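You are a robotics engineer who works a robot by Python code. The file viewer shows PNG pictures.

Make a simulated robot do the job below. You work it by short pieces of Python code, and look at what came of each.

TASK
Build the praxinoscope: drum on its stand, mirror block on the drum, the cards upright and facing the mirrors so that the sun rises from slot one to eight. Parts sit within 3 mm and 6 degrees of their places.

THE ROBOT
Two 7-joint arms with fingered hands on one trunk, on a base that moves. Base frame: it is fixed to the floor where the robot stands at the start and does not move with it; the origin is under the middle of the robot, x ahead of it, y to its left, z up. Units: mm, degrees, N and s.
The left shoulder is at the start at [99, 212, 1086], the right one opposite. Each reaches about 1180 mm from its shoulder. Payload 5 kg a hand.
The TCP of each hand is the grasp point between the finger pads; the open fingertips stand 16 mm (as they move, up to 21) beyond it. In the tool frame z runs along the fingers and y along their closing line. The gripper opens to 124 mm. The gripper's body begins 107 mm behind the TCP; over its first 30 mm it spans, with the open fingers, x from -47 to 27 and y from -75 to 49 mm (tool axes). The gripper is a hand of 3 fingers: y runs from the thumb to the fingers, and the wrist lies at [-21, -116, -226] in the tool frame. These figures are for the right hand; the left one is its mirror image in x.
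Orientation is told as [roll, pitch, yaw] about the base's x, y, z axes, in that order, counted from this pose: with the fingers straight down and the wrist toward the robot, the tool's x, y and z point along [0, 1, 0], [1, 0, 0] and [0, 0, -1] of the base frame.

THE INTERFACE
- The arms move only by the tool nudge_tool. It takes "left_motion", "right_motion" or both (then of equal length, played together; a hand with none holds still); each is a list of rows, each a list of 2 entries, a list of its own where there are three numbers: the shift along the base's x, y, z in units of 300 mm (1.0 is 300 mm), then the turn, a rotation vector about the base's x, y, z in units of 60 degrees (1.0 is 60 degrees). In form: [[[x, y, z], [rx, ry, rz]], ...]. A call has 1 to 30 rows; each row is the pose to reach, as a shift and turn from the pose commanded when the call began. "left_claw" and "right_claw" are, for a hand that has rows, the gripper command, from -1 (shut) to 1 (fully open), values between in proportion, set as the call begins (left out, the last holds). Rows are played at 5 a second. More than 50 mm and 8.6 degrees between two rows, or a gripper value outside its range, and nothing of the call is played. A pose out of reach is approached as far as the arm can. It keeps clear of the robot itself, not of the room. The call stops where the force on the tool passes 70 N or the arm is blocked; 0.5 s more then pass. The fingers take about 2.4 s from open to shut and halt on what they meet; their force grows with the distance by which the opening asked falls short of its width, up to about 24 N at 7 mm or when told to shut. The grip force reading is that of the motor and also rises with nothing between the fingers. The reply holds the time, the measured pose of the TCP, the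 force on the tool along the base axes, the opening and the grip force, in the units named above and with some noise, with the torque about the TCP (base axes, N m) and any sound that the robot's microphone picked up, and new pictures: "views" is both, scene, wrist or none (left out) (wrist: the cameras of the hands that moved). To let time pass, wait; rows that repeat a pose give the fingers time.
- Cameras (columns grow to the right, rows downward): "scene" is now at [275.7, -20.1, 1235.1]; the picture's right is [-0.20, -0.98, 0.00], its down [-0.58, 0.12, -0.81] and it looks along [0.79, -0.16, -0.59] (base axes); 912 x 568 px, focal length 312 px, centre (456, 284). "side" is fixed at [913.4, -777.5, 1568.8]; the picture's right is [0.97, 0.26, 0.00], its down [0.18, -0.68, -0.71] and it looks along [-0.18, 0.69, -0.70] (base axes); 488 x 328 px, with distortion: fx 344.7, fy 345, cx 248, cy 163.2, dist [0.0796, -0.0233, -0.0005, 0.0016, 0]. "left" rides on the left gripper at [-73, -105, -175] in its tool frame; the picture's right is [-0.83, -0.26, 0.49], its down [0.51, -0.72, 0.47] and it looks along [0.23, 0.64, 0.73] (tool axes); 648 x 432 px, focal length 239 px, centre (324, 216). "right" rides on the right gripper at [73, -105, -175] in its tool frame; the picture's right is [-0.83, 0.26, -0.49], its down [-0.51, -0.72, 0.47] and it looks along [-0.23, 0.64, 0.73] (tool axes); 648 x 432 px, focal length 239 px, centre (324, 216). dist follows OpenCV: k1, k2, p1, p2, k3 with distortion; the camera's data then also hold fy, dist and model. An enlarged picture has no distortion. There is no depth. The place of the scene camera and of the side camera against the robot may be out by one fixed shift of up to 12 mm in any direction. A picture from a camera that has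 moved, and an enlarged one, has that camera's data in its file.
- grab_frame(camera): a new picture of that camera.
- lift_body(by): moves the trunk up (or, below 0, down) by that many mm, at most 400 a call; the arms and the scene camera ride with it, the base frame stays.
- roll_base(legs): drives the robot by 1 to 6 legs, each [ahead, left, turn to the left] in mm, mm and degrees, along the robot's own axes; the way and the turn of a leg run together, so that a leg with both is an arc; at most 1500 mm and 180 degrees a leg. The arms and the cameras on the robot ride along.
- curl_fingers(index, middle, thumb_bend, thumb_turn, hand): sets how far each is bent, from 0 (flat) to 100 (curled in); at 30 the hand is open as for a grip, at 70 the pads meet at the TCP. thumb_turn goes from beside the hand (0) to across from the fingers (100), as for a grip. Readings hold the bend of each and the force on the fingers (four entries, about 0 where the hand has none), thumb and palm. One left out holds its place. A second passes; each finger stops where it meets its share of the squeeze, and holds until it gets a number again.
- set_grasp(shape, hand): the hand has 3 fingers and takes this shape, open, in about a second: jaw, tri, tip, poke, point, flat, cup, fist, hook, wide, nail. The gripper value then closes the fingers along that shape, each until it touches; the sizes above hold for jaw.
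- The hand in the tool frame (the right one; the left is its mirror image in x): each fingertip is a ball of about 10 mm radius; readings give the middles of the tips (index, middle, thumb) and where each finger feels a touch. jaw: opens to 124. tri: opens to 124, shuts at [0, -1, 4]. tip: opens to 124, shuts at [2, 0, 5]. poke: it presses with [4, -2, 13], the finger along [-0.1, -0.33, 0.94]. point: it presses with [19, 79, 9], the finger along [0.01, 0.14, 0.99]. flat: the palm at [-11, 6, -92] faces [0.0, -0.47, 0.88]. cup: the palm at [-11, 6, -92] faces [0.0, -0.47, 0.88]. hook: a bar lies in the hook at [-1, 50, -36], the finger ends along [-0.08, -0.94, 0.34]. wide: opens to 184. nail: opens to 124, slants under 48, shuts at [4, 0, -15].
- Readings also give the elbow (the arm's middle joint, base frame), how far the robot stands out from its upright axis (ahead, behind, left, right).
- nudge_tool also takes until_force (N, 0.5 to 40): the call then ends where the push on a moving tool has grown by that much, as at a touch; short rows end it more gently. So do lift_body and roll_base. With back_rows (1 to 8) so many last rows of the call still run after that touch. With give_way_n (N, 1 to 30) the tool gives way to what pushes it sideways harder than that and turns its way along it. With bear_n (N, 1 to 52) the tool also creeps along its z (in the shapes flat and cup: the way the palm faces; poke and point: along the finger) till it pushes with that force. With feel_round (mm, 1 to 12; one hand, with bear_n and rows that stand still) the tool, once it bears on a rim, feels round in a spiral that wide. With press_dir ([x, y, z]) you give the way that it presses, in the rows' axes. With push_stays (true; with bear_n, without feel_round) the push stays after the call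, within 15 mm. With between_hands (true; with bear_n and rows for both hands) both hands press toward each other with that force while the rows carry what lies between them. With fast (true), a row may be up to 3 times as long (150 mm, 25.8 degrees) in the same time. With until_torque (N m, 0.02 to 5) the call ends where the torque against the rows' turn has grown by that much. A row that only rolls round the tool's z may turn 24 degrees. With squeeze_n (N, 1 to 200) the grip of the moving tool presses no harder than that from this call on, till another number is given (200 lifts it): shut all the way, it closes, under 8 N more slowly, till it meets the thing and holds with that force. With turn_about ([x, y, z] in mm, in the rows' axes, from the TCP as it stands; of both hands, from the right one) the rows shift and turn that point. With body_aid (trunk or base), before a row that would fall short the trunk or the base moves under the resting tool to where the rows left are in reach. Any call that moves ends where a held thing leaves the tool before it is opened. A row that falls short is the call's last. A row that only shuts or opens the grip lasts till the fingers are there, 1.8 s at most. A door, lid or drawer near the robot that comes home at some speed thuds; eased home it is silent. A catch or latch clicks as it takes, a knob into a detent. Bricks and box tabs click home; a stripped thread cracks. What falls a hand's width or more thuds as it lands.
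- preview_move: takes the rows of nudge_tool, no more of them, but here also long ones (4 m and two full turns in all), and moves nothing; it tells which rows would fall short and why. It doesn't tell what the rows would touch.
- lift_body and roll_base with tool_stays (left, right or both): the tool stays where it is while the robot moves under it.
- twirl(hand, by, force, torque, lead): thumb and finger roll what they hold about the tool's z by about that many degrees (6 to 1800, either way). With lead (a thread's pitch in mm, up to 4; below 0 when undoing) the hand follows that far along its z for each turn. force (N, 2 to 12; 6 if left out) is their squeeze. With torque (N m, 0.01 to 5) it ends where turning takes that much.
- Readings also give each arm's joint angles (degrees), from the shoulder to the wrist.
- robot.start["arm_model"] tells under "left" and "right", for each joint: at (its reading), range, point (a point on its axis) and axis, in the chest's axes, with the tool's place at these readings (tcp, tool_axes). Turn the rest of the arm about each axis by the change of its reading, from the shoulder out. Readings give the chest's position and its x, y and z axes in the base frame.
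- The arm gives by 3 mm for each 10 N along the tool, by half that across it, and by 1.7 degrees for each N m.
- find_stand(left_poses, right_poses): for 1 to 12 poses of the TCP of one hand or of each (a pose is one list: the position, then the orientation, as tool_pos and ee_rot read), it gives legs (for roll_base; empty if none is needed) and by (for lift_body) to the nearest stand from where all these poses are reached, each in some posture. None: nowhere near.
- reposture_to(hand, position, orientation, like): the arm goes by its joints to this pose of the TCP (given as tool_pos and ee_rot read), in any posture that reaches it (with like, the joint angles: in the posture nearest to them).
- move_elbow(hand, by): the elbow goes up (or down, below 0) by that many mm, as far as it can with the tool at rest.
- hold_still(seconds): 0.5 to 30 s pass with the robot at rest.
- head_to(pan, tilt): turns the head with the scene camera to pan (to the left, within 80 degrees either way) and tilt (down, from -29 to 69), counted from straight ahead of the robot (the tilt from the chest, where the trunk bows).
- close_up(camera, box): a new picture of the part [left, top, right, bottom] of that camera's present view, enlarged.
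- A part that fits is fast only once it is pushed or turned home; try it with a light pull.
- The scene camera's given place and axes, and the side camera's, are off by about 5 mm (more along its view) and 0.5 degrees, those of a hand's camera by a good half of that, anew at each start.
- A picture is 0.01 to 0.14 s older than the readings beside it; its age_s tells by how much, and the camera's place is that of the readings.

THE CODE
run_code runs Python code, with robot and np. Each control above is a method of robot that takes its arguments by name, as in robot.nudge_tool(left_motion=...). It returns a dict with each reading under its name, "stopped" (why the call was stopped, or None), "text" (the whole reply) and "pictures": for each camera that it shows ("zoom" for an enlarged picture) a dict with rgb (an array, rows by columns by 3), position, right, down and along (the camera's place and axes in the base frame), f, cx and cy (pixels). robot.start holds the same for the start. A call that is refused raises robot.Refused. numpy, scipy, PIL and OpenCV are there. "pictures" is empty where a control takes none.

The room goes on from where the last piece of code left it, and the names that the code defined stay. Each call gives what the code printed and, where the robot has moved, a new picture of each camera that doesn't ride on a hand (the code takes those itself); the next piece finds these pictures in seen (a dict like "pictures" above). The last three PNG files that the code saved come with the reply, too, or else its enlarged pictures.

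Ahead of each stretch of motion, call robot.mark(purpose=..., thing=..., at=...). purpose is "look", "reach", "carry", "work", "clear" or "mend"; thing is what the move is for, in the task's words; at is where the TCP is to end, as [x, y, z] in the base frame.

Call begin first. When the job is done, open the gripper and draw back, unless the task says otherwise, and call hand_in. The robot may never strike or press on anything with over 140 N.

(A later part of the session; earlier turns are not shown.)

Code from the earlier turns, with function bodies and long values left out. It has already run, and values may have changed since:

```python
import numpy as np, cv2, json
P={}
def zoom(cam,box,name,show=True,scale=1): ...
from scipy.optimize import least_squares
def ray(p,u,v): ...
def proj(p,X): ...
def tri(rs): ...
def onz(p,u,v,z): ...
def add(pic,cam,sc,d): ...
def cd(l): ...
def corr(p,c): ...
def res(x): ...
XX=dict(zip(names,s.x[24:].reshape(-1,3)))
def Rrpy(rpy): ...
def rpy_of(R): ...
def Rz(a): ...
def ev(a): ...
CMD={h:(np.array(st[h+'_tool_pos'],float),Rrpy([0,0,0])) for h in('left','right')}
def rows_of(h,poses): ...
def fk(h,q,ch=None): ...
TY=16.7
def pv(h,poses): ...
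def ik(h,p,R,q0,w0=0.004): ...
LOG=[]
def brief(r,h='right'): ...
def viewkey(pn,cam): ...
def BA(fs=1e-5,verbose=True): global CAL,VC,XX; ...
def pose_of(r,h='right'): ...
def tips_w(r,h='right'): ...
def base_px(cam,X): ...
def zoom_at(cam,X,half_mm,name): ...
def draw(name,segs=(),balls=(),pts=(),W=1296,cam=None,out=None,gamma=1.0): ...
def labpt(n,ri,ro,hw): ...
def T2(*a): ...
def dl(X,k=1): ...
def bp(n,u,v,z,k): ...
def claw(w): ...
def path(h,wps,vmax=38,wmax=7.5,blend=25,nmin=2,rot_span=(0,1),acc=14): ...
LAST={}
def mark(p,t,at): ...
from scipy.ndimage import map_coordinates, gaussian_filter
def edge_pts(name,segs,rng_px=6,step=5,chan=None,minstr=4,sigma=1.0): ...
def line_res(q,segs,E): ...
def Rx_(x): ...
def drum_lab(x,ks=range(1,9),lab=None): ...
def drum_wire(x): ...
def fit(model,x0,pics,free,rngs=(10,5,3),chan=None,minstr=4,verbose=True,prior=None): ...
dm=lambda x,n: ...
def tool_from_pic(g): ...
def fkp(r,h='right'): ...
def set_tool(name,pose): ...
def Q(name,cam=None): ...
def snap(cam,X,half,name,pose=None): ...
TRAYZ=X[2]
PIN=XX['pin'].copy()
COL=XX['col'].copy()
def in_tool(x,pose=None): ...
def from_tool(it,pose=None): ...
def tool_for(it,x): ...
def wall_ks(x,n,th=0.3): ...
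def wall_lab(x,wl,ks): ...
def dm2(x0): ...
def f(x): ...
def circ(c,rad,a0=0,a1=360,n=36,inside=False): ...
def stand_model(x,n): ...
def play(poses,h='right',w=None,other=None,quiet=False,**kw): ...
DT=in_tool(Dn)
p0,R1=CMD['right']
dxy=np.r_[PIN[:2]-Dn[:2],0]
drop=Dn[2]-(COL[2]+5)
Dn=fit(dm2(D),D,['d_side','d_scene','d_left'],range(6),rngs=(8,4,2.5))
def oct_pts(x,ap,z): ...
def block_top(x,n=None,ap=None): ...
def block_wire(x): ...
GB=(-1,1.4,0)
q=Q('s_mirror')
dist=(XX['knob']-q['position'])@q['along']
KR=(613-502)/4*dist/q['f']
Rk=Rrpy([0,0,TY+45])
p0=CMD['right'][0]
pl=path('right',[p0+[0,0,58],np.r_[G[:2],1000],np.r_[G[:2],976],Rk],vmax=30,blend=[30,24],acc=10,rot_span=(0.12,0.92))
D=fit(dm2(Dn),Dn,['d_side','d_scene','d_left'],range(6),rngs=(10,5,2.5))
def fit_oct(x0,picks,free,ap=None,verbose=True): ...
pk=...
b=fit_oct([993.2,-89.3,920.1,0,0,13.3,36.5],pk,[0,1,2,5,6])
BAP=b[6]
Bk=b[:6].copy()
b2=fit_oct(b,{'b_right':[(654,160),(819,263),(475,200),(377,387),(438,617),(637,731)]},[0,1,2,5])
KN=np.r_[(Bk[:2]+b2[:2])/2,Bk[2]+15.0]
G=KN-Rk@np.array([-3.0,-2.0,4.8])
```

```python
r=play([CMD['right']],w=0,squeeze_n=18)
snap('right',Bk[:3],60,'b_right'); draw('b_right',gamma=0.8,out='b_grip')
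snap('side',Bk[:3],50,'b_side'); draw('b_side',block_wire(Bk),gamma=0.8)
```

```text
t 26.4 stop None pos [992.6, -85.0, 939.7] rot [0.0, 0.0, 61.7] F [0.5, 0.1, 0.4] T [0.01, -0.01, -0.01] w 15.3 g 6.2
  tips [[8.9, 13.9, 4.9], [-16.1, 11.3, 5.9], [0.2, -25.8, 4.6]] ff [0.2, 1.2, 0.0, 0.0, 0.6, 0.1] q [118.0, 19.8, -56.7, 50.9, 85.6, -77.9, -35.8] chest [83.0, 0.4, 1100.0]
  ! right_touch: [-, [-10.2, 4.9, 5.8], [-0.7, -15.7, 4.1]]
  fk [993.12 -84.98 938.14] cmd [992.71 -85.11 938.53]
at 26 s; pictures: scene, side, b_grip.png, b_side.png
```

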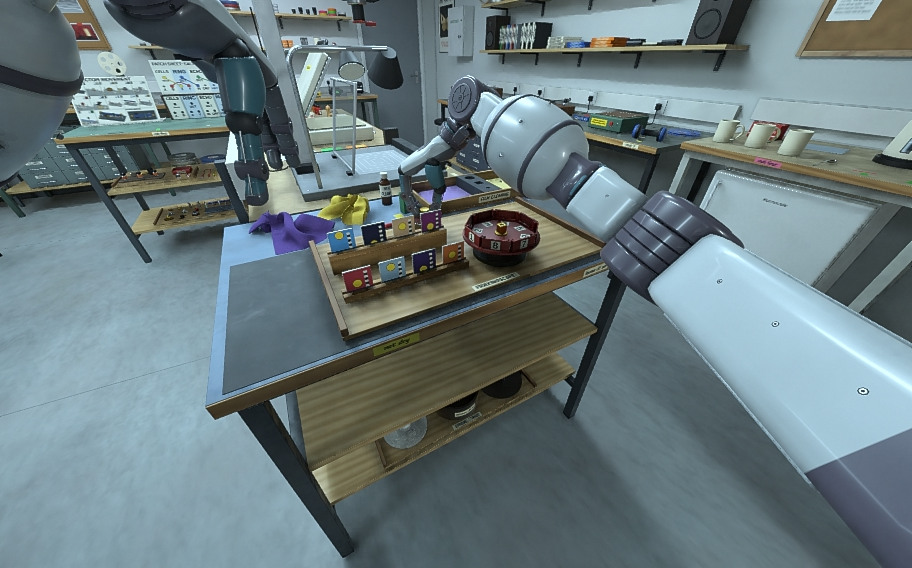

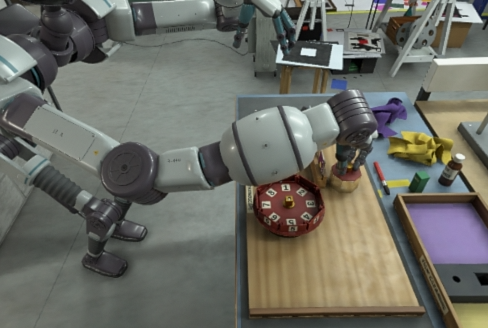

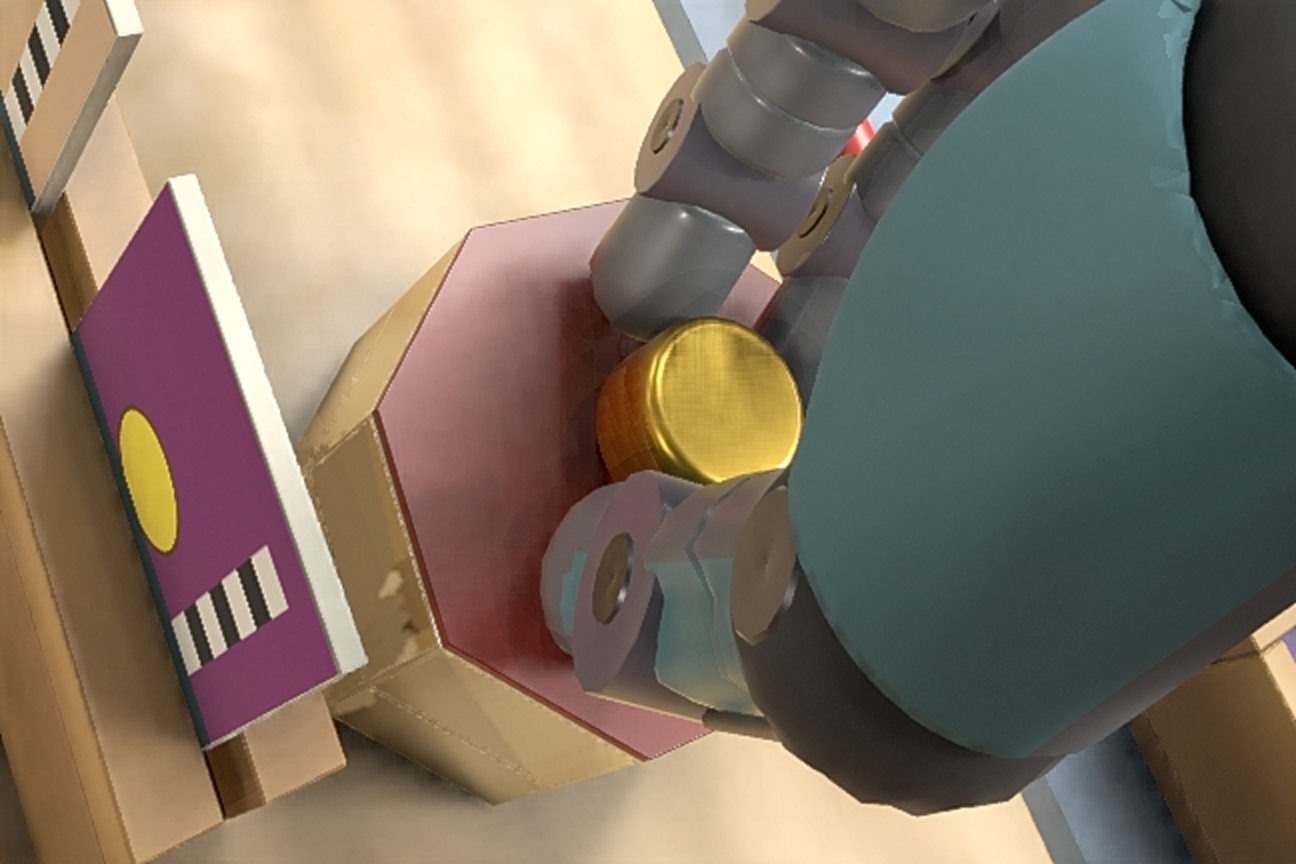

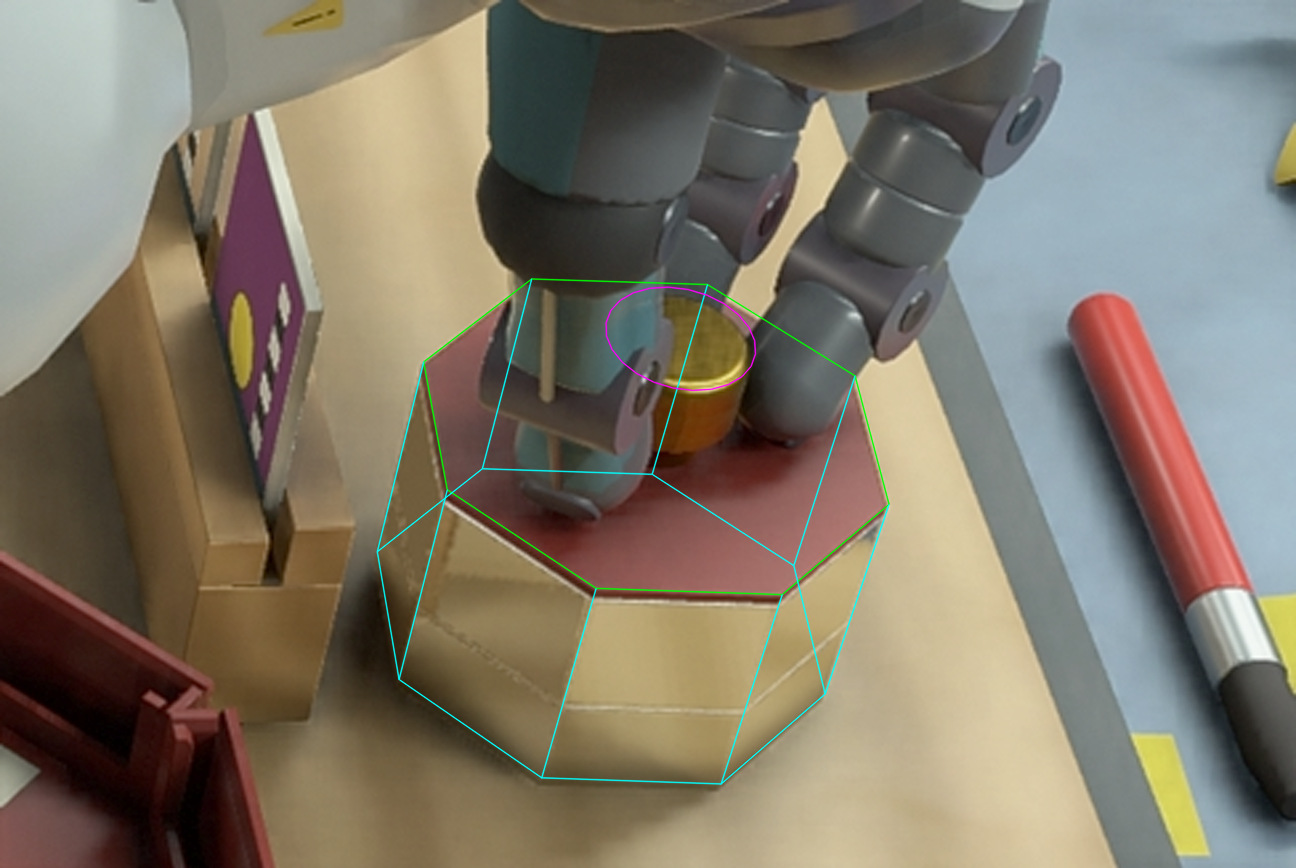

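```python
r=robot.hold_still(seconds=0.5); brief(r)
if r['right_finger forces'][4]>7:
    def block_wire(x):
        a=oct_pts(x,BAP,0); b=oct_pts(x,BAP,-BH); R=Rx_(x[3:6]); k=[x[:3]+R@(KR*ev(t)+[0,0,22.5]) for t in np.linspace(0,360,25)]
        return [(a[i],a[(i+1)%8]) for i in range(8)]+[(b[i],b[(i+1)%8],(0,255,255)) for i in range(8)]+[(a[i],b[i],(0,255,255)) for i in range(8)]+[(k[i],k[i+1],(255,0,255)) for i in range(24)]
    BH=Bk[2]-TRAYZ
    Bg=Bk.copy(); Bg[:2]=[994.3,-89.4]
    BT=in_tool(Bg)
    HT=D[2]+21.6
    p1,R1=tool_for(BT,np.r_[D[:2],HT+BH+8,0,0,D[5]-90]); p0=CMD['right'][0]
    pl=path('right',[p0+[0,0,104],np.r_[p1[:2],p0[2]+104],p1,R1],vmax=26,blend=[32,26],acc=8,rot_span=(0.3,0.9))
    for p,R in pl: print(p,(p[2]-p0[2]+TRAYZ).round(0),(np.linalg.norm(p[:2]-[932.5,-120.3])-42).round(0))
    pv('right',pl)
```

```text
t 26.9 stop None pos [992.7, -85.1, 939.2] rot [0.0, 0.0, 61.7] F [-0.3, -1.1, 0.6] T [0.0, -0.01, -0.01] w 14.2 g 12.3
  tips [[8.7, 12.6, 3.8], [-16.4, 10.5, 3.8], [-0.1, -23.1, 2.8]] ff [6.0, 3.7, 0.0, 0.0, 10.2, 0.0] q [118.0, 19.8, -56.7, 50.9, 85.6, -77.9, -35.8] chest [83.0, 0.2, 1100.0]
  ! right_touch: [[4.2, 6.8, 4.9], [-10.0, 6.1, 4.9], [-1.0, -15.1, 4.1]]
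[992.71 -85.11 943.99] 879.0 28.0
[992.71 -85.11 957.24] 892.0 28.0
[992.71 -85.11 978.3 ] 913.0 28.0
[ 992.71  -85.11 1003.64] 938.0 28.0
[ 990.38  -87.95 1028.44] 963.0 24.0
[ 977.54 -103.61 1041.92] 977.0 6.0
[ 961.49 -123.18 1042.53] 977.0 -13.0
[ 945.42 -142.78 1042.53] 977.0 -16.0
[ 929.36 -162.38 1042.53] 977.0 0.0
[ 913.29 -181.98 1042.53] 977.0 23.0
[ 897.22 -201.58 1042.53] 977.0 47.0
[ 881.15 -221.18 1042.49] 977.0 71.0
[ 868.97 -236.03 1035.45] 970.0 90.0
[ 865.66 -240.06 1023.49] 958.0 95.0
[ 865.41 -240.37 1018.06] 953.0 96.0
every row is in reach
right fingertips at the last pose, as now bent (base frame): [[862.0, -225.0, 1014.0], [884.0, -237.0, 1013.0], [856.0, -261.0, 1015.0]]
at 27 s; pictures: scene, side
```

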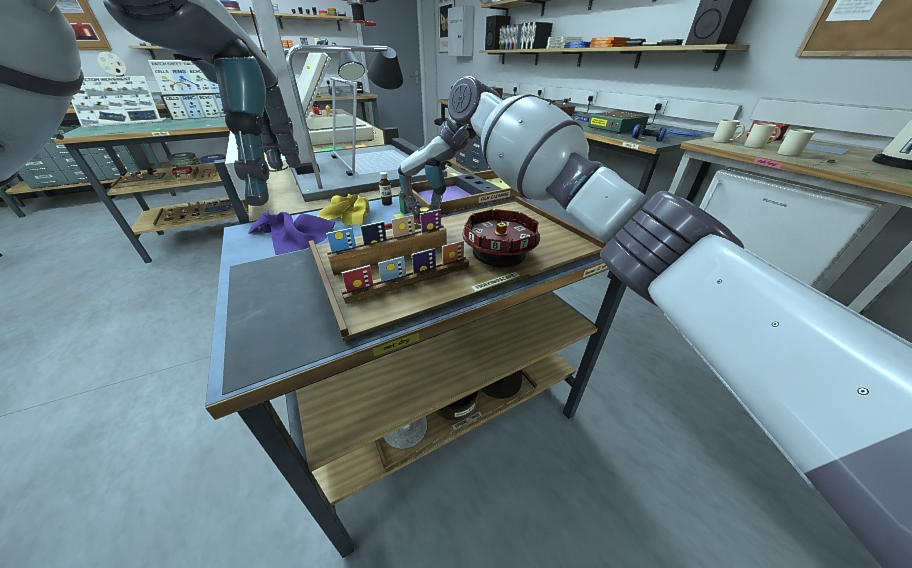

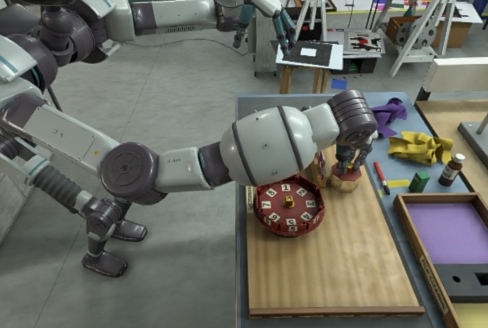

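```python
mark('carry','mirror block',p1-[0,0,26])
r=play(pl)
Bn=from_tool(BT)
for cam in('side','scene','left','right'): snap(cam,Bn[:3]-[0,0,25],70 if cam!='scene' else 60,'b_'+cam)
for cam in('scene','left','right'): draw('b_'+cam,block_wire(Bn),gamma=0.8)
```

```text
t 30.4 stop None pos [866.6, -241.6, 1018.0] rot [-0.2, -0.2, 66.0] F [0.4, -0.7, -0.5] T [0.01, 0.04, -0.01] w 13.6 g 18.3
  tips [[8.7, 12.6, 3.8], [-15.6, 10.9, 5.6], [0.0, -21.5, 3.6]] ff [10.4, 7.7, 0.0, 0.0, 15.4, 0.0] q [116.2, 41.4, -51.0, 76.2, 95.0, -88.2, -33.0] chest [83.9, 0.4, 1096.0]
  ! right_touch: [[4.5, 6.6, 3.7], [-9.3, 5.2, 5.0], [-0.8, -14.2, 3.9]]
  fk [ 866.4  -239.66 1019.09] cmd [ 865.41 -240.37 1018.06]
at 30 s; pictures: scene, side, b_scene.png, b_left.png, b_right.png
```

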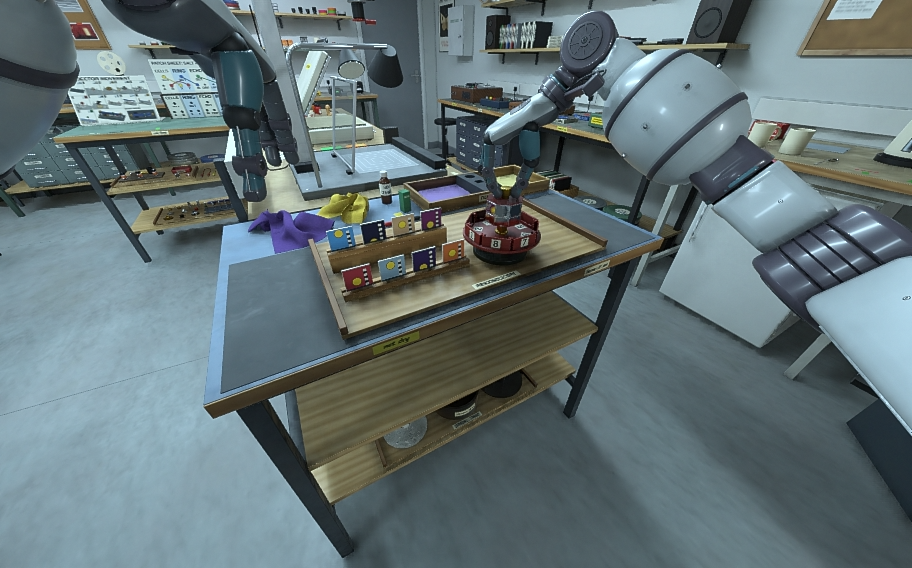

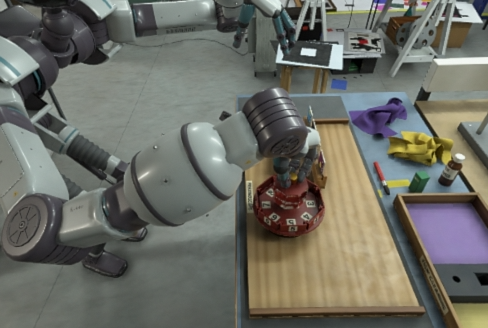

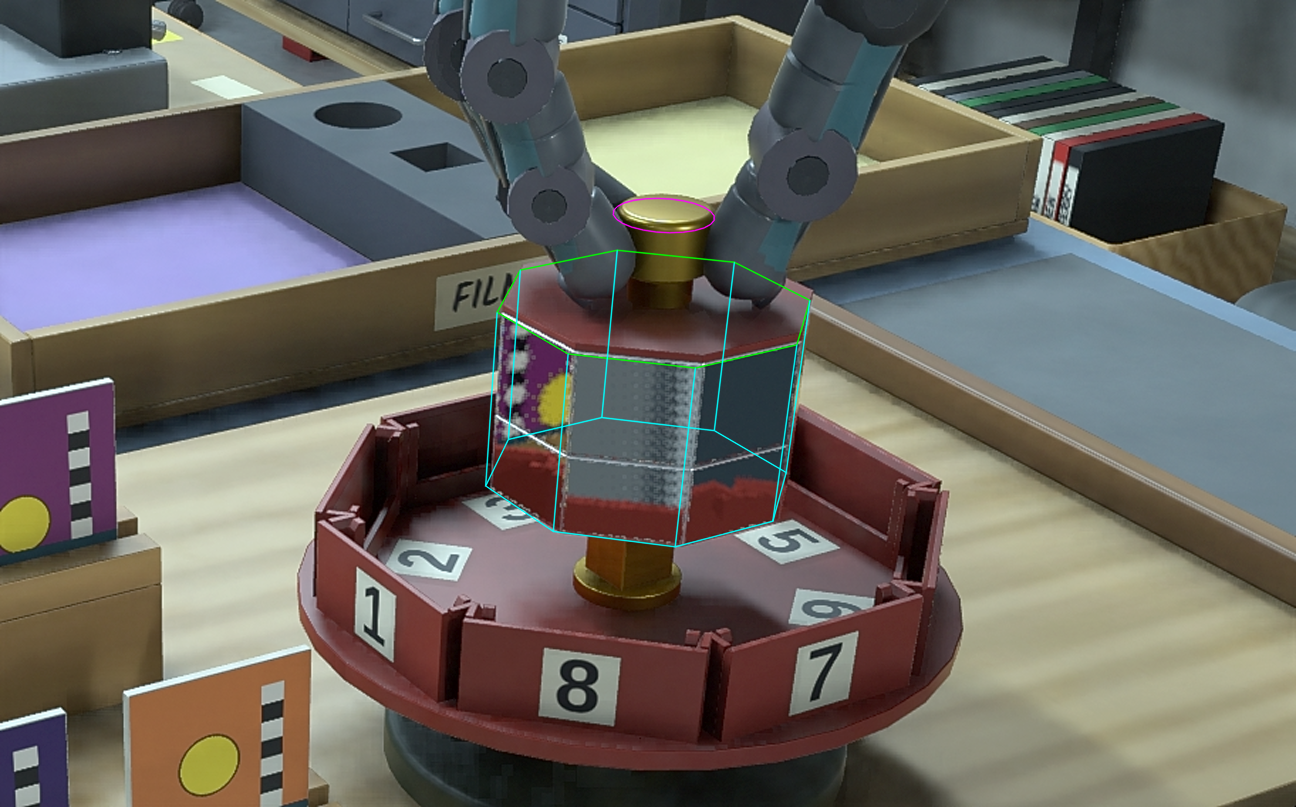

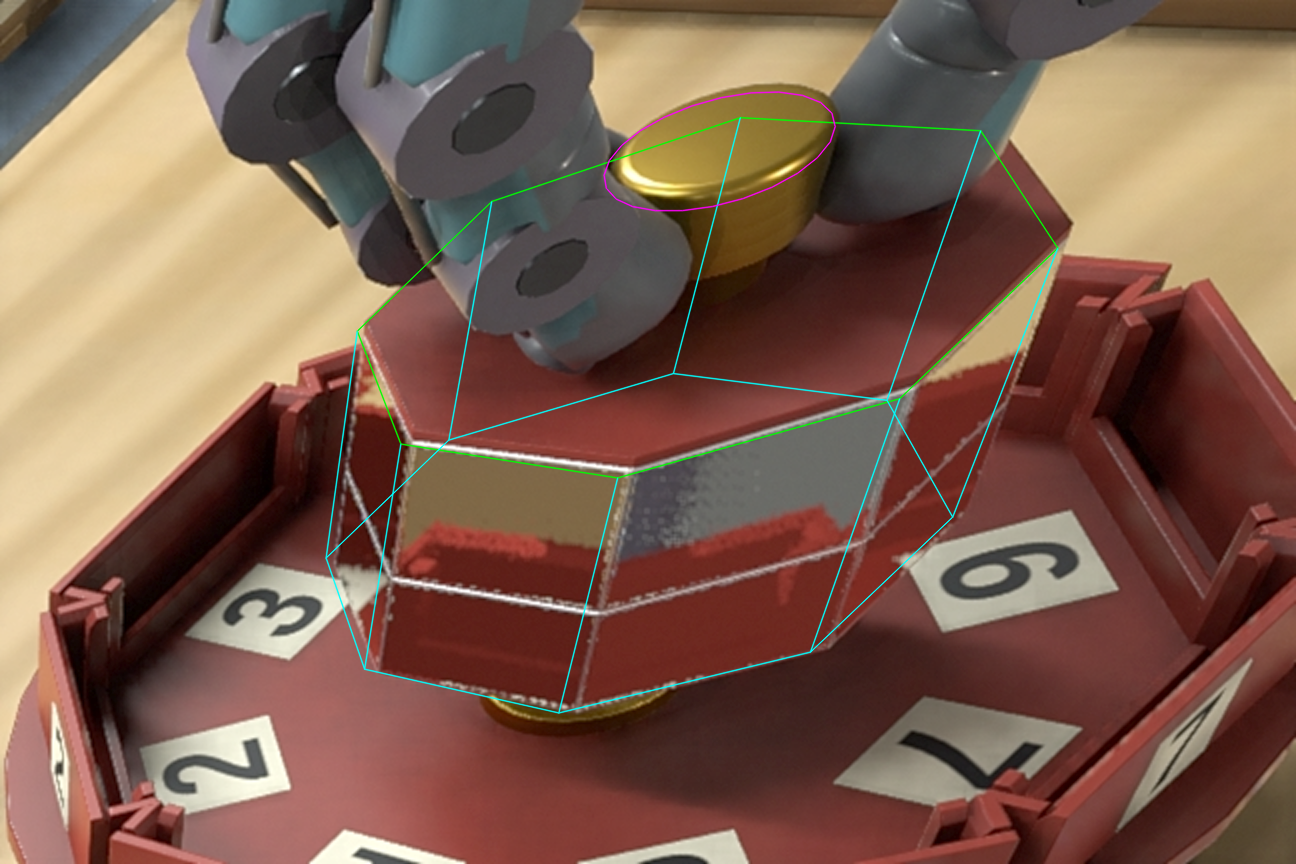

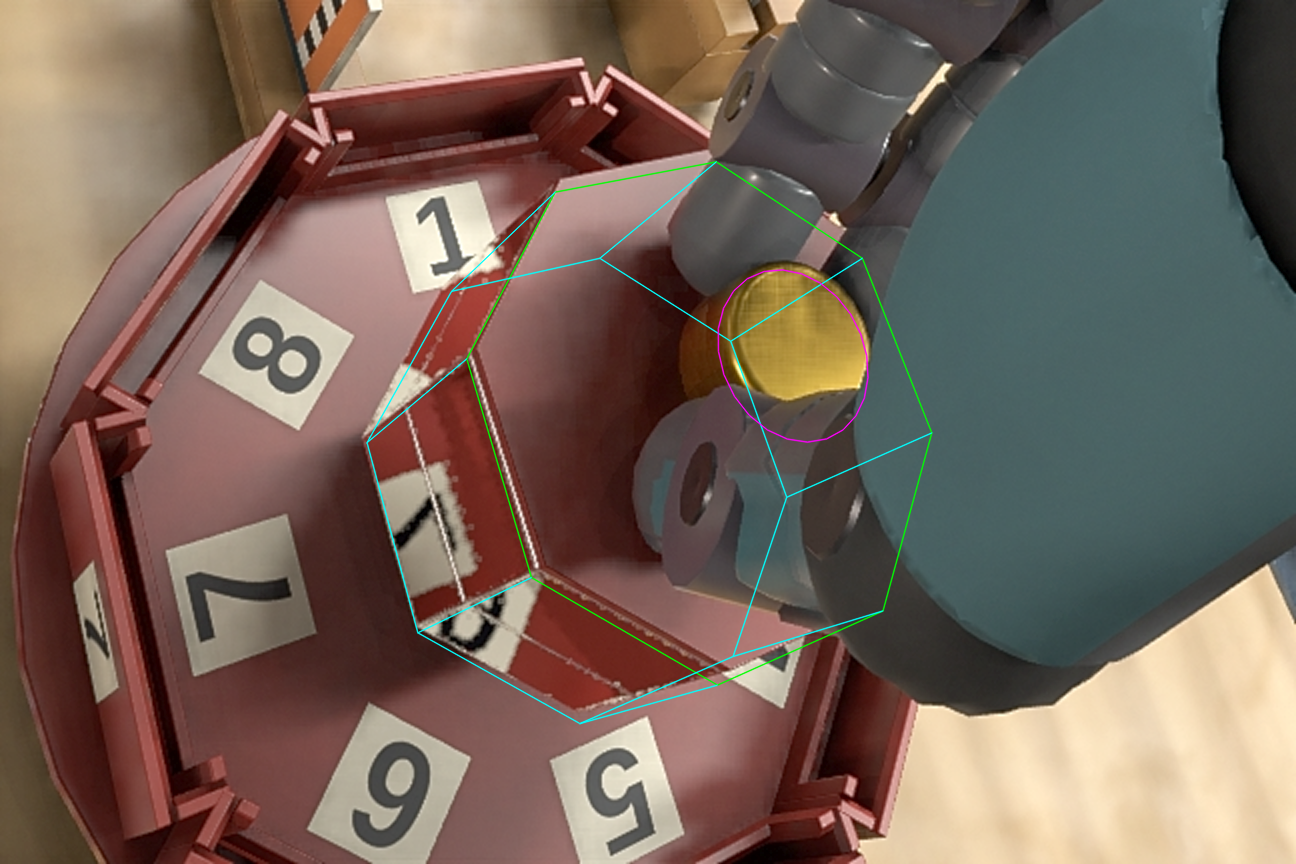

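```python
for cam in('side','scene','left','right'):
    print(cam); fit(dm2(D),D,['b_'+cam],[0,1,5] if cam!='right' else range(6),rngs=(6,3,2.5))
snap('side',Bn[:3]-[0,0,25],40,'bb_side'); snap('scene',Bn[:3]-[0,0,25],40,'bb_scene')
draw('bb_side',gamma=0.8); draw('bb_scene',gamma=0.8); draw('b_right',gamma=0.8)
```

```text
side
fit [ 867.45 -244.45  923.23    0.11    0.14  107.28] {'b_side': (161, 0.08)}
scene
fit [ 867.36 -244.68  923.23    0.11    0.14  107.35] {'b_scene': (204, 0.13)}
left
fit [ 867.29 -244.51  923.23    0.11    0.14  107.19] {'b_left': (201, 0.2)}
right
fit [ 867.51 -242.62  923.79    0.19    0.17  107.5 ] {'b_right': (220, 0.07)}
at 30 s; pictures: bb_side.png, bb_scene.png, b_right.png
```

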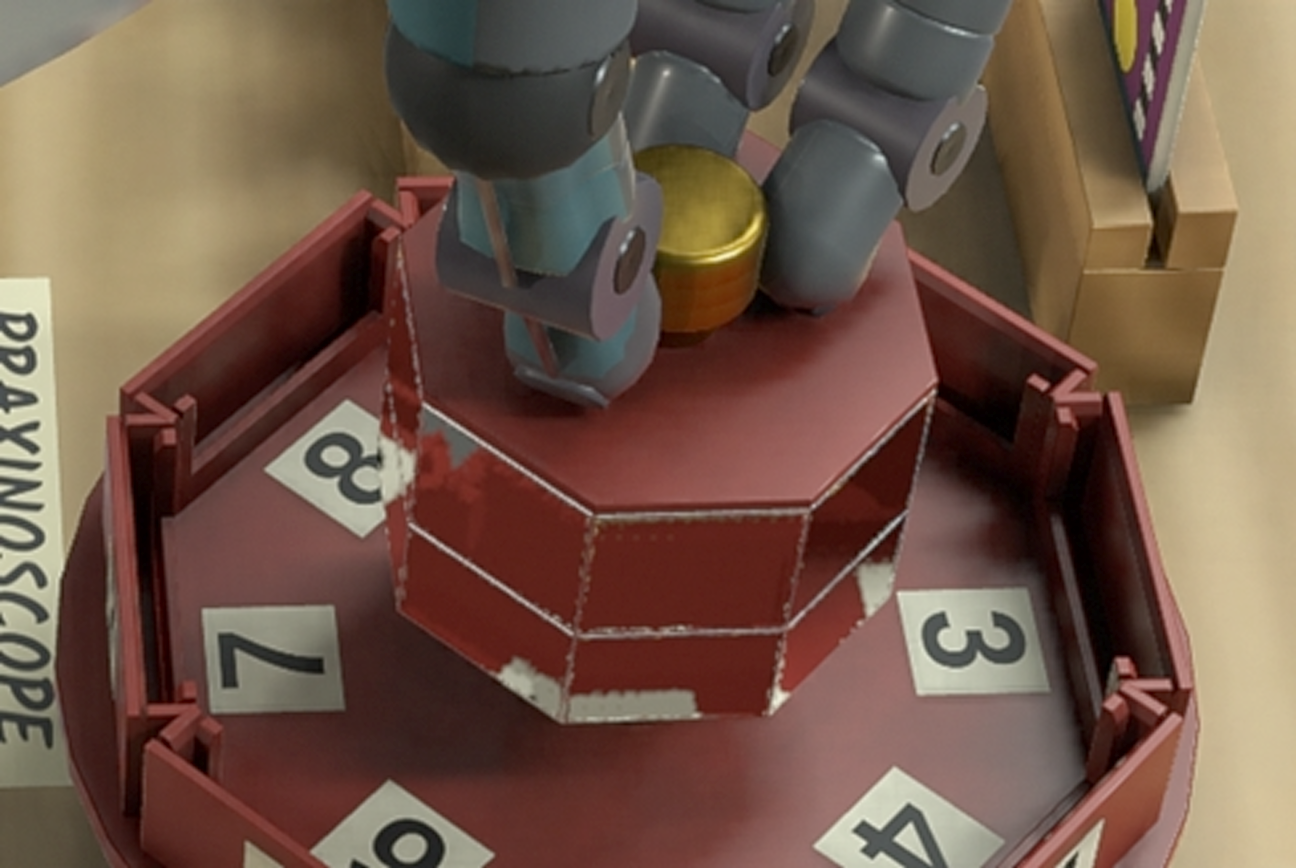

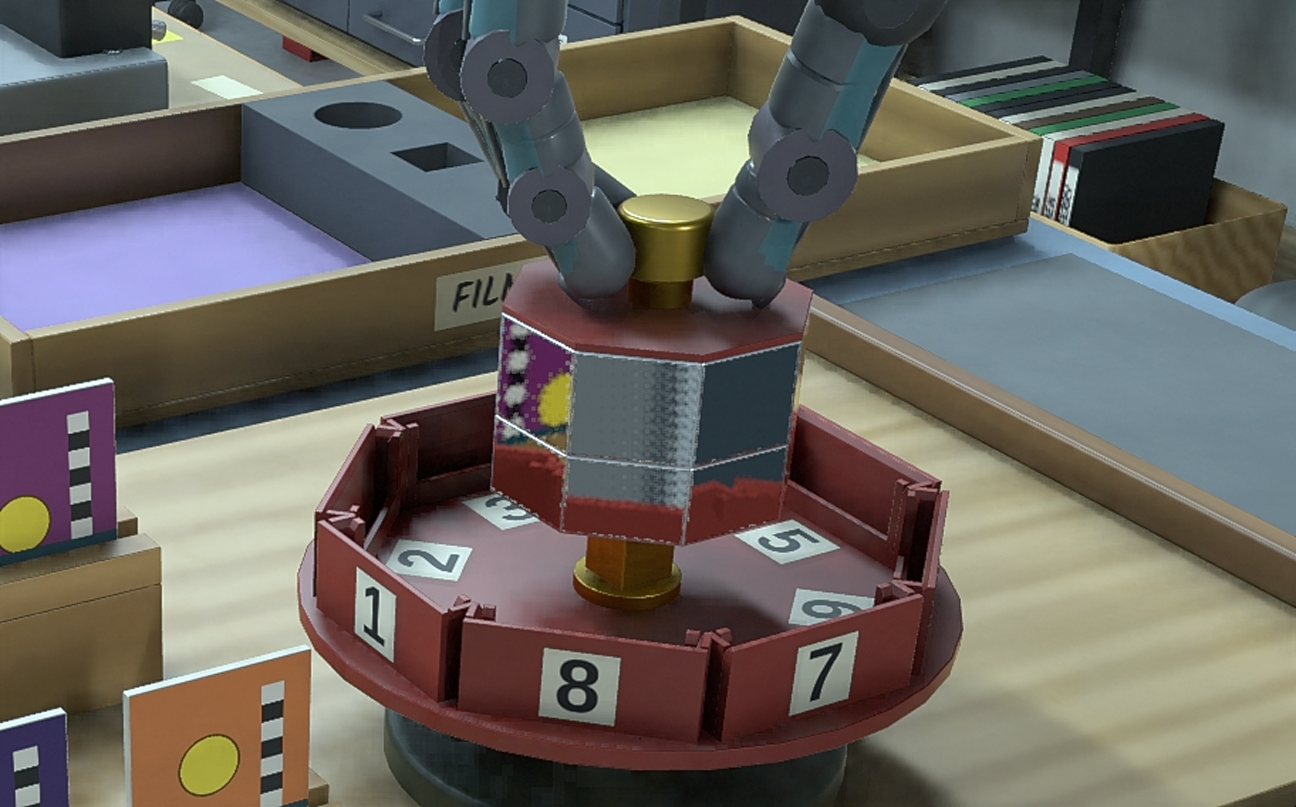

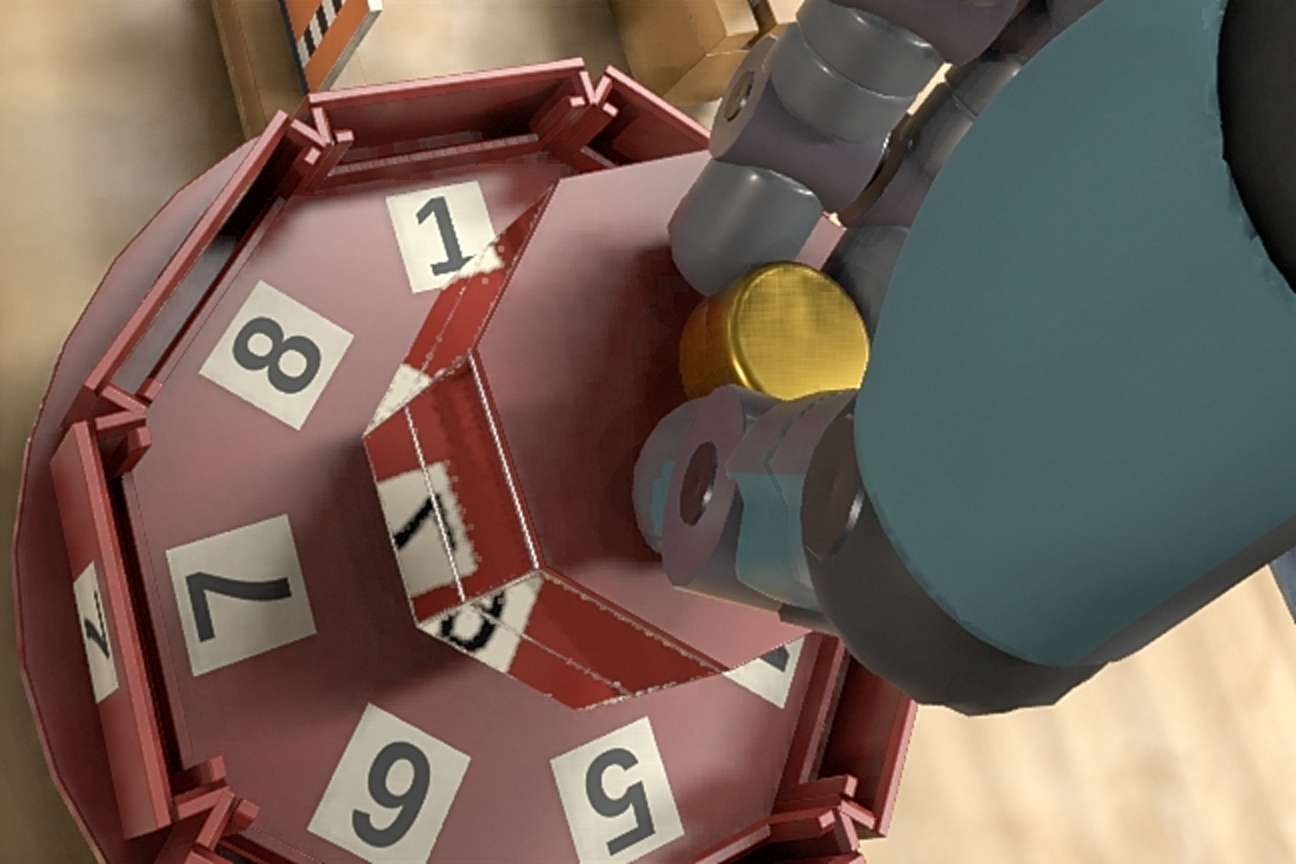

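```python
def anchor(name,Dw,rngs=(8,4,2.5),verbose=True,free=range(6)):
    """move the hand camera's pose so that the drum it sees lies at Dw"""
    x=fit(dm2(Dw),Dw,[name],free,rngs=rngs,verbose=verbose,prior=[5,5,5,.5,.5,3] if len(list(free))==6 else None)
    Rc=Rx_(Dw[3:])@Rx_(x[3:]).T; a,b=P[name]['tool']
    set_tool(name,(Dw[:3]+Rc@(a-x[:3]),Rc@b)); return P[name]['tool']
tl=anchor('b_right',D); print('true tool',tl[0],rpy_of(tl[1]))
def fit_block(x0,picks,free):
    x=np.array(x0,float)
    def f(y):
        z=x.copy(); z[free]=y; r=[]
        for n,lv in picks.items():
            sc=1296/P[n]['rgb'].shape[1]; q=Q(n)
            for l,uvs in lv.items():
                pr=proj(q,np.array(oct_pts(z,z[6],{'t':z[7],'m':z[8],'b':-BH,'0':0}[l])))*sc
                for uv in uvs: r+=list(pr[np.argmin(np.linalg.norm(pr-uv,axis=1))]-uv)
        return np.array(r)
    s=least_squares(f,x[free],loss='soft_l1'); x[free]=s.x; print('block',x,'rms',np.sqrt((s.fun**2).mean()).round(2)); return x
pk={'bb_side':{'t':[(424,403),(593,513),(810,510),(936,389)],'m':[(409,524),(576,635),(787,628),(907,510)],'b':[(398,609),(563,723),(771,714)]},
'bb_scene':{'t':[(502,313),(575,353),(702,363),(801,343)],'m':[(496,417),(566,457),(692,469),(788,445)],'b':[(490,489),(560,532),(685,544),(781,520)]},
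'b_left':{'t':[(413,442),(631,470),(913,390)],'m':[(391,579),(600,613),(868,540)],'b':[(379,671),(579,708),(829,650)]},
'b_right':{'t':[(472,353),(538,569)],'m':[(408,408),(463,602)],'b':[(363,437),(418,626),(578,711)]}}
bx=fit_block(np.r_[Bn,36,-1,-27],pk,list(range(9)))
print('bottom centre - hub top',bx[:3]+Rx_(bx[3:6])@[0,0,-BH]-(D[:3]+Rx_(D[3:])@[0,0,21.6]))
```

```text
fit [ 867.51 -242.61  923.79    0.19    0.17  107.5 ] {'b_right': (220, 0.07)}
true tool [ 865.14 -242.35 1017.49] [-0.04 -0.07 66.03]
block [ 866.94 -245.14  998.37    0.47    1.16   18.45   35.9    -0.    -25.98] rms 1.49
bottom centre - hub top [-1.41 -0.62  8.12]
at 30 s; pictures: none, as the robot has not moved
```

```python
Bn=bx[:6].copy(); BT=in_tool(Bn); BAP=bx[6]
zs=HT+BH
pl=[tool_for(BT,np.r_[D[:2],zs+d,D[3],D[4],D[5]-90]) if False else tool_for(BT,np.r_[D[:2],zs+d,0.1,0.1,D[5]-90]) for d in(6,3.5,1.5,-1,-4,-8,-12,-15.5,-18,-19.5)]
r=play(pl,until_force=4)
Bn=from_tool(BT); print('expected sink below hub top',zs-Bn[2])
snap('scene',Bn[:3]-[0,0,25],50,'bb_scene'); draw('bb_scene',block_wire(Bn),gamma=0.8)
snap('side',Bn[:3]-[0,0,25],40,'bb_side'); draw('bb_side',block_wire(Bn),gamma=0.8)
```

```text
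t 32.1 stop stopped in row 6 (right hand): the force on the tool changed by as much as was asked; the commanded pose now lies on the row's line, as far along as the tool got pos [866.1, -239.5, 1010.7] rot [-1.1, -0.2, 65.1] F [-0.1, -0.4, -0.4] T [0.02, -0.01, 0.0] w 14.2 g 18.1
  tips [[8.7, 12.6, 3.8], [-15.6, 10.9, 5.6], [0.7, -21.3, 2.4]] ff [11.2, 7.3, 0.1, 0.0, 15.3, 0.0] q [115.3, 42.3, -51.7, 78.0, 94.2, -86.2, -32.1] chest [81.6, 0.8, 1097.8]
  ! right_touch: [[4.1, 7.6, 4.4], [-10.0, 6.0, 5.1], [-1.2, -14.5, 3.0]]
  fk [ 864.04 -238.22 1010.29] cmd [ 864.04 -238.22 1010.29]
expected sink below hub top -0.37780254860967943
at 32 s; pictures: scene, side, bb_scene.png, bb_side.png
```

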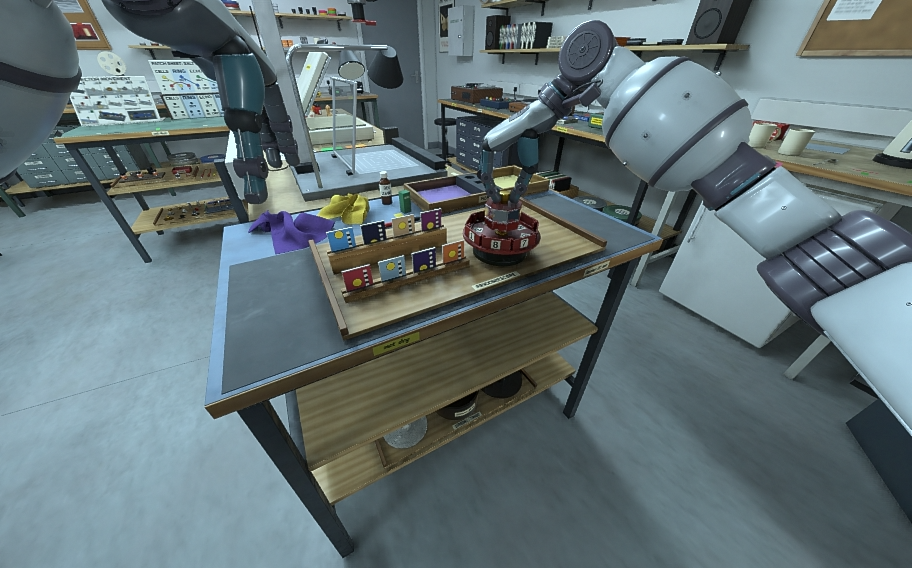

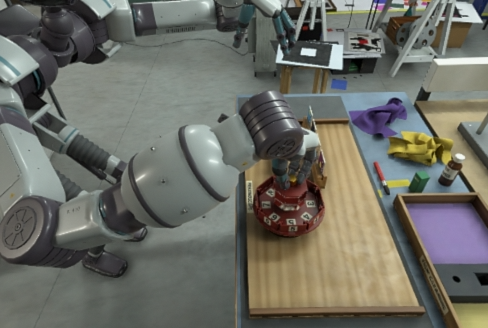

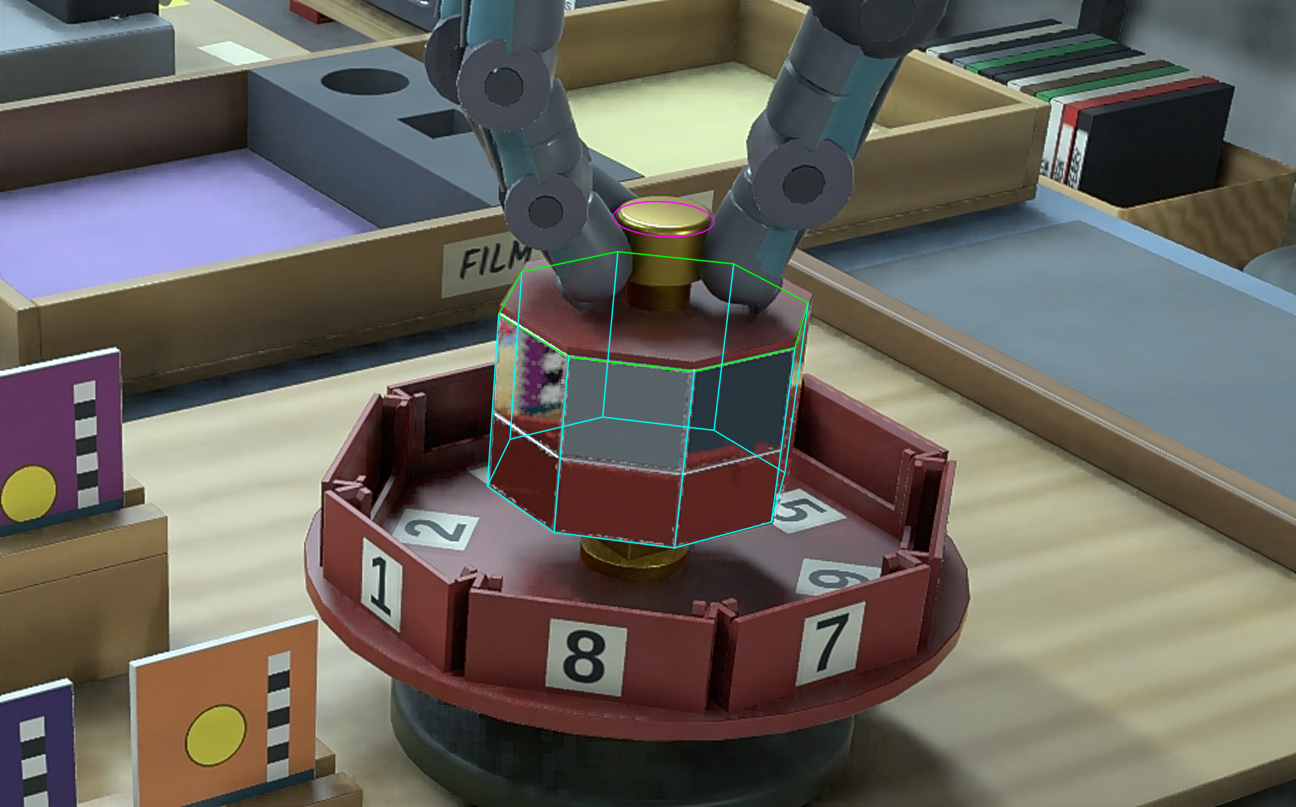

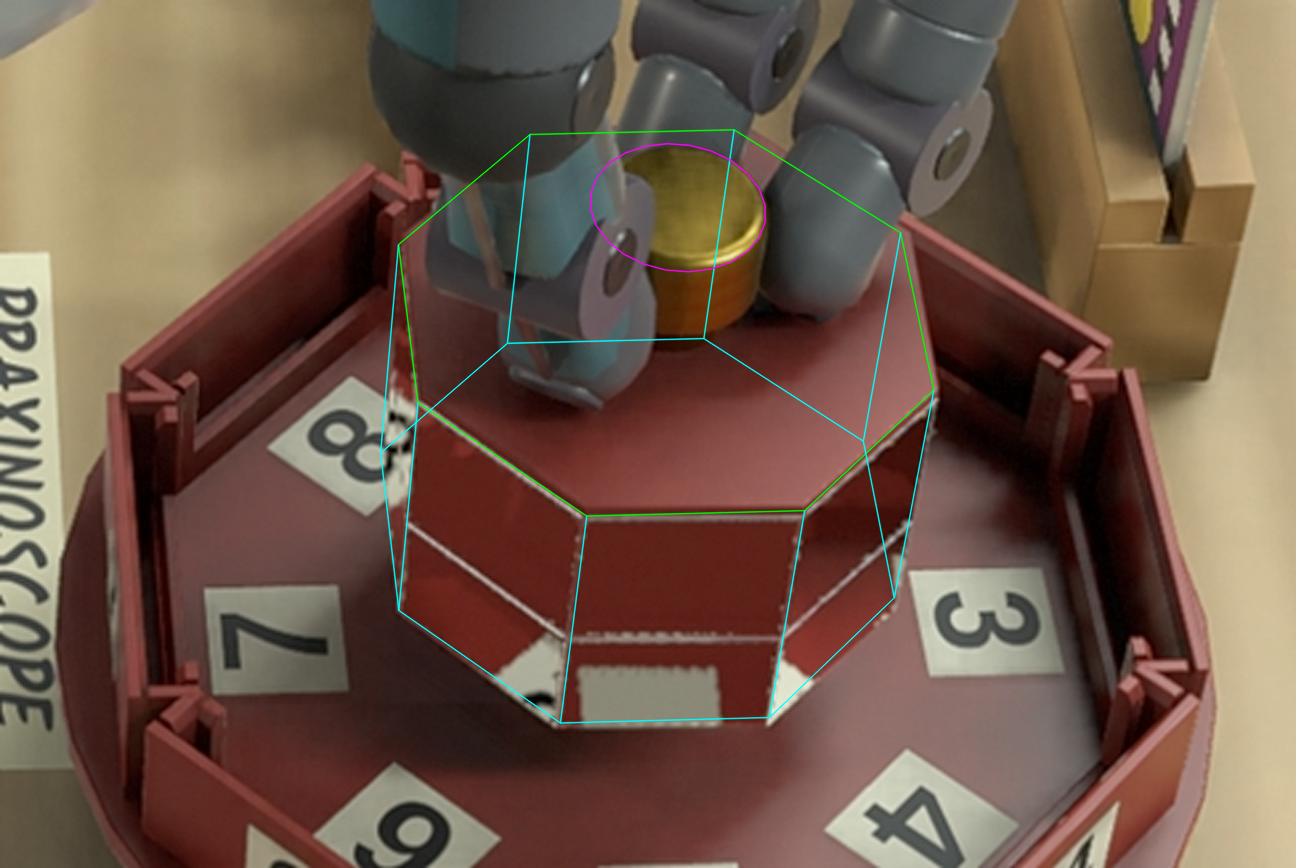

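```python
def ridge_pts(name,segs,rng_px=4,step=5,chan=(0,0.5,0.5),minstr=6):
    q=Q(name); im=P[name]['rgb'].astype(float); H,W=im.shape[:2]; g=gaussian_filter(im@np.array(chan),0.8); out=[]
    for i,s in enumerate(segs):
        a,b=proj(q,s[0]),proj(q,s[1]); L=np.linalg.norm(b-a)
        if L<6: continue
        t=(b-a)/L; n=np.array([-t[1],t[0]])
        for s_ in np.linspace(.1,.9,int(np.clip(L/step,3,14))):
            c0=a+(b-a)*s_; ds=np.arange(-rng_px-2.5,rng_px+2.51,.25); pts=c0+np.outer(ds,n)
            if pts.min()<2 or pts[:,0].max()>W-2 or pts[:,1].max()>H-2: continue
            pr=sum(map_coordinates(g,[pts[:,1]-.5+k*t[1],pts[:,0]-.5+k*t[0]],order=1) for k in(-2,-1,0,1,2))/5
            sc=pr[10:-10]-np.maximum(pr[:-20],pr[20:]); j=int(np.argmax(sc))
            if sc[j]<minstr: continue
            lo,hi=max(0,j+10-5),j+10+6; w_=np.clip(pr[lo:hi]-(pr[j+10]-sc[j]*.5),0,None)
            out.append((i,*(c0+n*(w_*ds[lo:hi]).sum()/w_.sum())))
    return out
def block_lines(x,faces):
    S=[]; t=oct_pts(x,BAP,0); m=oct_pts(x,BAP,-26); b=oct_pts(x,BAP,-BH)
    for i in faces: S+=[(t[i-1],t[i]),(m[i-1],m[i]),(t[i],b[i]),(t[i-1],b[i-1])]
    return S
def block_faces(x,n):
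    v=Q(n)['position']-x[:3]; return [i for i in range(8) if (v@ev(x[5]+45*i)-BAP)/np.linalg.norm(v[:2])>0.35]
def fit_blk(x0,pics,rngs=(6,3,2),free=range(6)):
    x=np.array(x0[:6],float); F={n:block_faces(x,n) for n in pics}; free=list(free)
    for rg in rngs:
        E={n:ridge_pts(n,block_lines(x,F[n]),rg) for n in pics}; Qs={n:Q(n) for n in pics}
        def f(y):
            z=x.copy(); z[free]=y; return np.concatenate([line_res(Qs[n],block_lines(z,F[n]),E[n]) for n in pics])
        x[free]=least_squares(f,x[free],loss='cauchy',f_scale=0.6).x
    print('blk',x,{n:(len(E[n]),round(float(np.median(np.abs(line_res(Qs[n],block_lines(x,F[n]),E[n])))),2)) for n in pics}); return x
def look_block(Bn):
    global D
    for cam in('side','scene','left','right'): snap(cam,D[:3]+[0,0,30],70 if cam!='scene' else 60,'b_'+cam)
    D=fit(dm2(D),D,['b_side','b_scene','b_left'],range(6),rngs=(6,3,2.5))
    tl=anchor('b_right',D); print('true tool',tl[0],rpy_of(tl[1]))
    x=fit_blk(Bn,['b_side','b_scene','b_left','b_right'])
    print('bottom centre - hub top',x[:3]+Rx_(x[3:6])@[0,0,-BH]-(D[:3]+Rx_(D[3:])@[0,0,21.6]),'yaw diff',(x[5]-D[5]+22.5)%45-22.5)
    return x
Bn=look_block(Bn)
draw('b_left',block_wire(Bn),gamma=0.8); draw('b_right',block_wire(Bn),gamma=0.8)
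print(LAST['r']['text'])
```

```text
fit [ 867.38 -244.57  923.21    0.08    0.12  107.3 ] {'b_side': (199, 0.22), 'b_scene': (182, 0.33), 'b_left': (272, 0.21)}
fit [ 867.03 -241.79  924.02   -0.1     0.    107.34] {'b_right': (224, 0.08)}
true tool [ 864.59 -240.76 1009.48] [-0.97 -0.23 65.05]
blk [ 866.31 -243.69  990.5    -0.22    0.07   15.83] {'b_side': (131, 0.22), 'b_scene': (147, 0.17), 'b_left': (105, 0.21), 'b_right': (77, 0.19)}
bottom centre - hub top [-1.09  0.65  0.27] yaw diff -1.4702930459629613
clock: 32.1
left_tool_pos: [704.9, 126.9, 1125.8]
left_ee_rot: [-0.1, 0.0, 0.0]
left_wrist_force: [1.1, -0.7, -0.7]
left_torque: [0.0, -0.03, -0.03]
left_gripper_width: 123.5
left_grip_force: 0.1
left_shape: jaw
left_bend: [30.0, 30.0, 30.0, 97.0]
left_finger forces: [0.0, 0.1, 0.1, 0.0, 0.1, 0.1]
left_fingertips: [[-9.0, 71.0, 3.7], [16.7, 69.9, 5.7], [-0.4, -72.0, 2.4]]
left_joint angles: [119.7, 36.4, -45.5, 114.2, 62.6, -115.2, 57.9]
left_elbow: [499.1, 478.3, 1066.6]
right_tool_pos: [866.1, -239.5, 1010.7]
right_ee_rot: [-1.1, -0.2, 65.1]
right_wrist_force: [-0.1, -0.4, -0.4]
right_torque: [0.02, -0.01, 0.0]
right_gripper_width: 14.2
right_grip_force: 18.1
right_shape: jaw
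right_bend: [69.0, 69.0, 62.0, 100.0]
right_finger forces: [11.2, 7.3, 0.1, 0.0, 15.3, 0.0]
right_fingertips: [[8.7, 12.6, 3.8], [-15.6, 10.9, 5.6], [0.7, -21.3, 2.4]]
right_touch: [[4.1, 7.6, 4.4], [-10.0, 6.0, 5.1], [-1.2, -14.5, 3.0]]
right_joint angles: [115.3, 42.3, -51.7, 78.0, 94.2, -86.2, -32.1]
right_elbow: [466.5, -513.8, 1035.7]
right joints allow a turn about the tool's z of: [220.0, -80.0]
trunk travel left (down, up): [-275.0, 289.0]
robot x, y, heading: [0.1, -0.9, -0.1]
stands out: [916.0, 297.0, 568.0, 607.0]
chest position: [81.6, 0.8, 1097.8]
chest axes: [[0.8072, 0.0, -0.5903], [0.0, 1.0, 0.0], [0.5903, 0.0, 0.8072]]
head pan, tilt: [-11.6, 36.2]
stopped in row 6 (right hand): the force on the tool changed by as much as was asked; the commanded pose now lies on the row's line, as far along as the tool got
at 32 s; pictures: b_left.png, b_right.png
```

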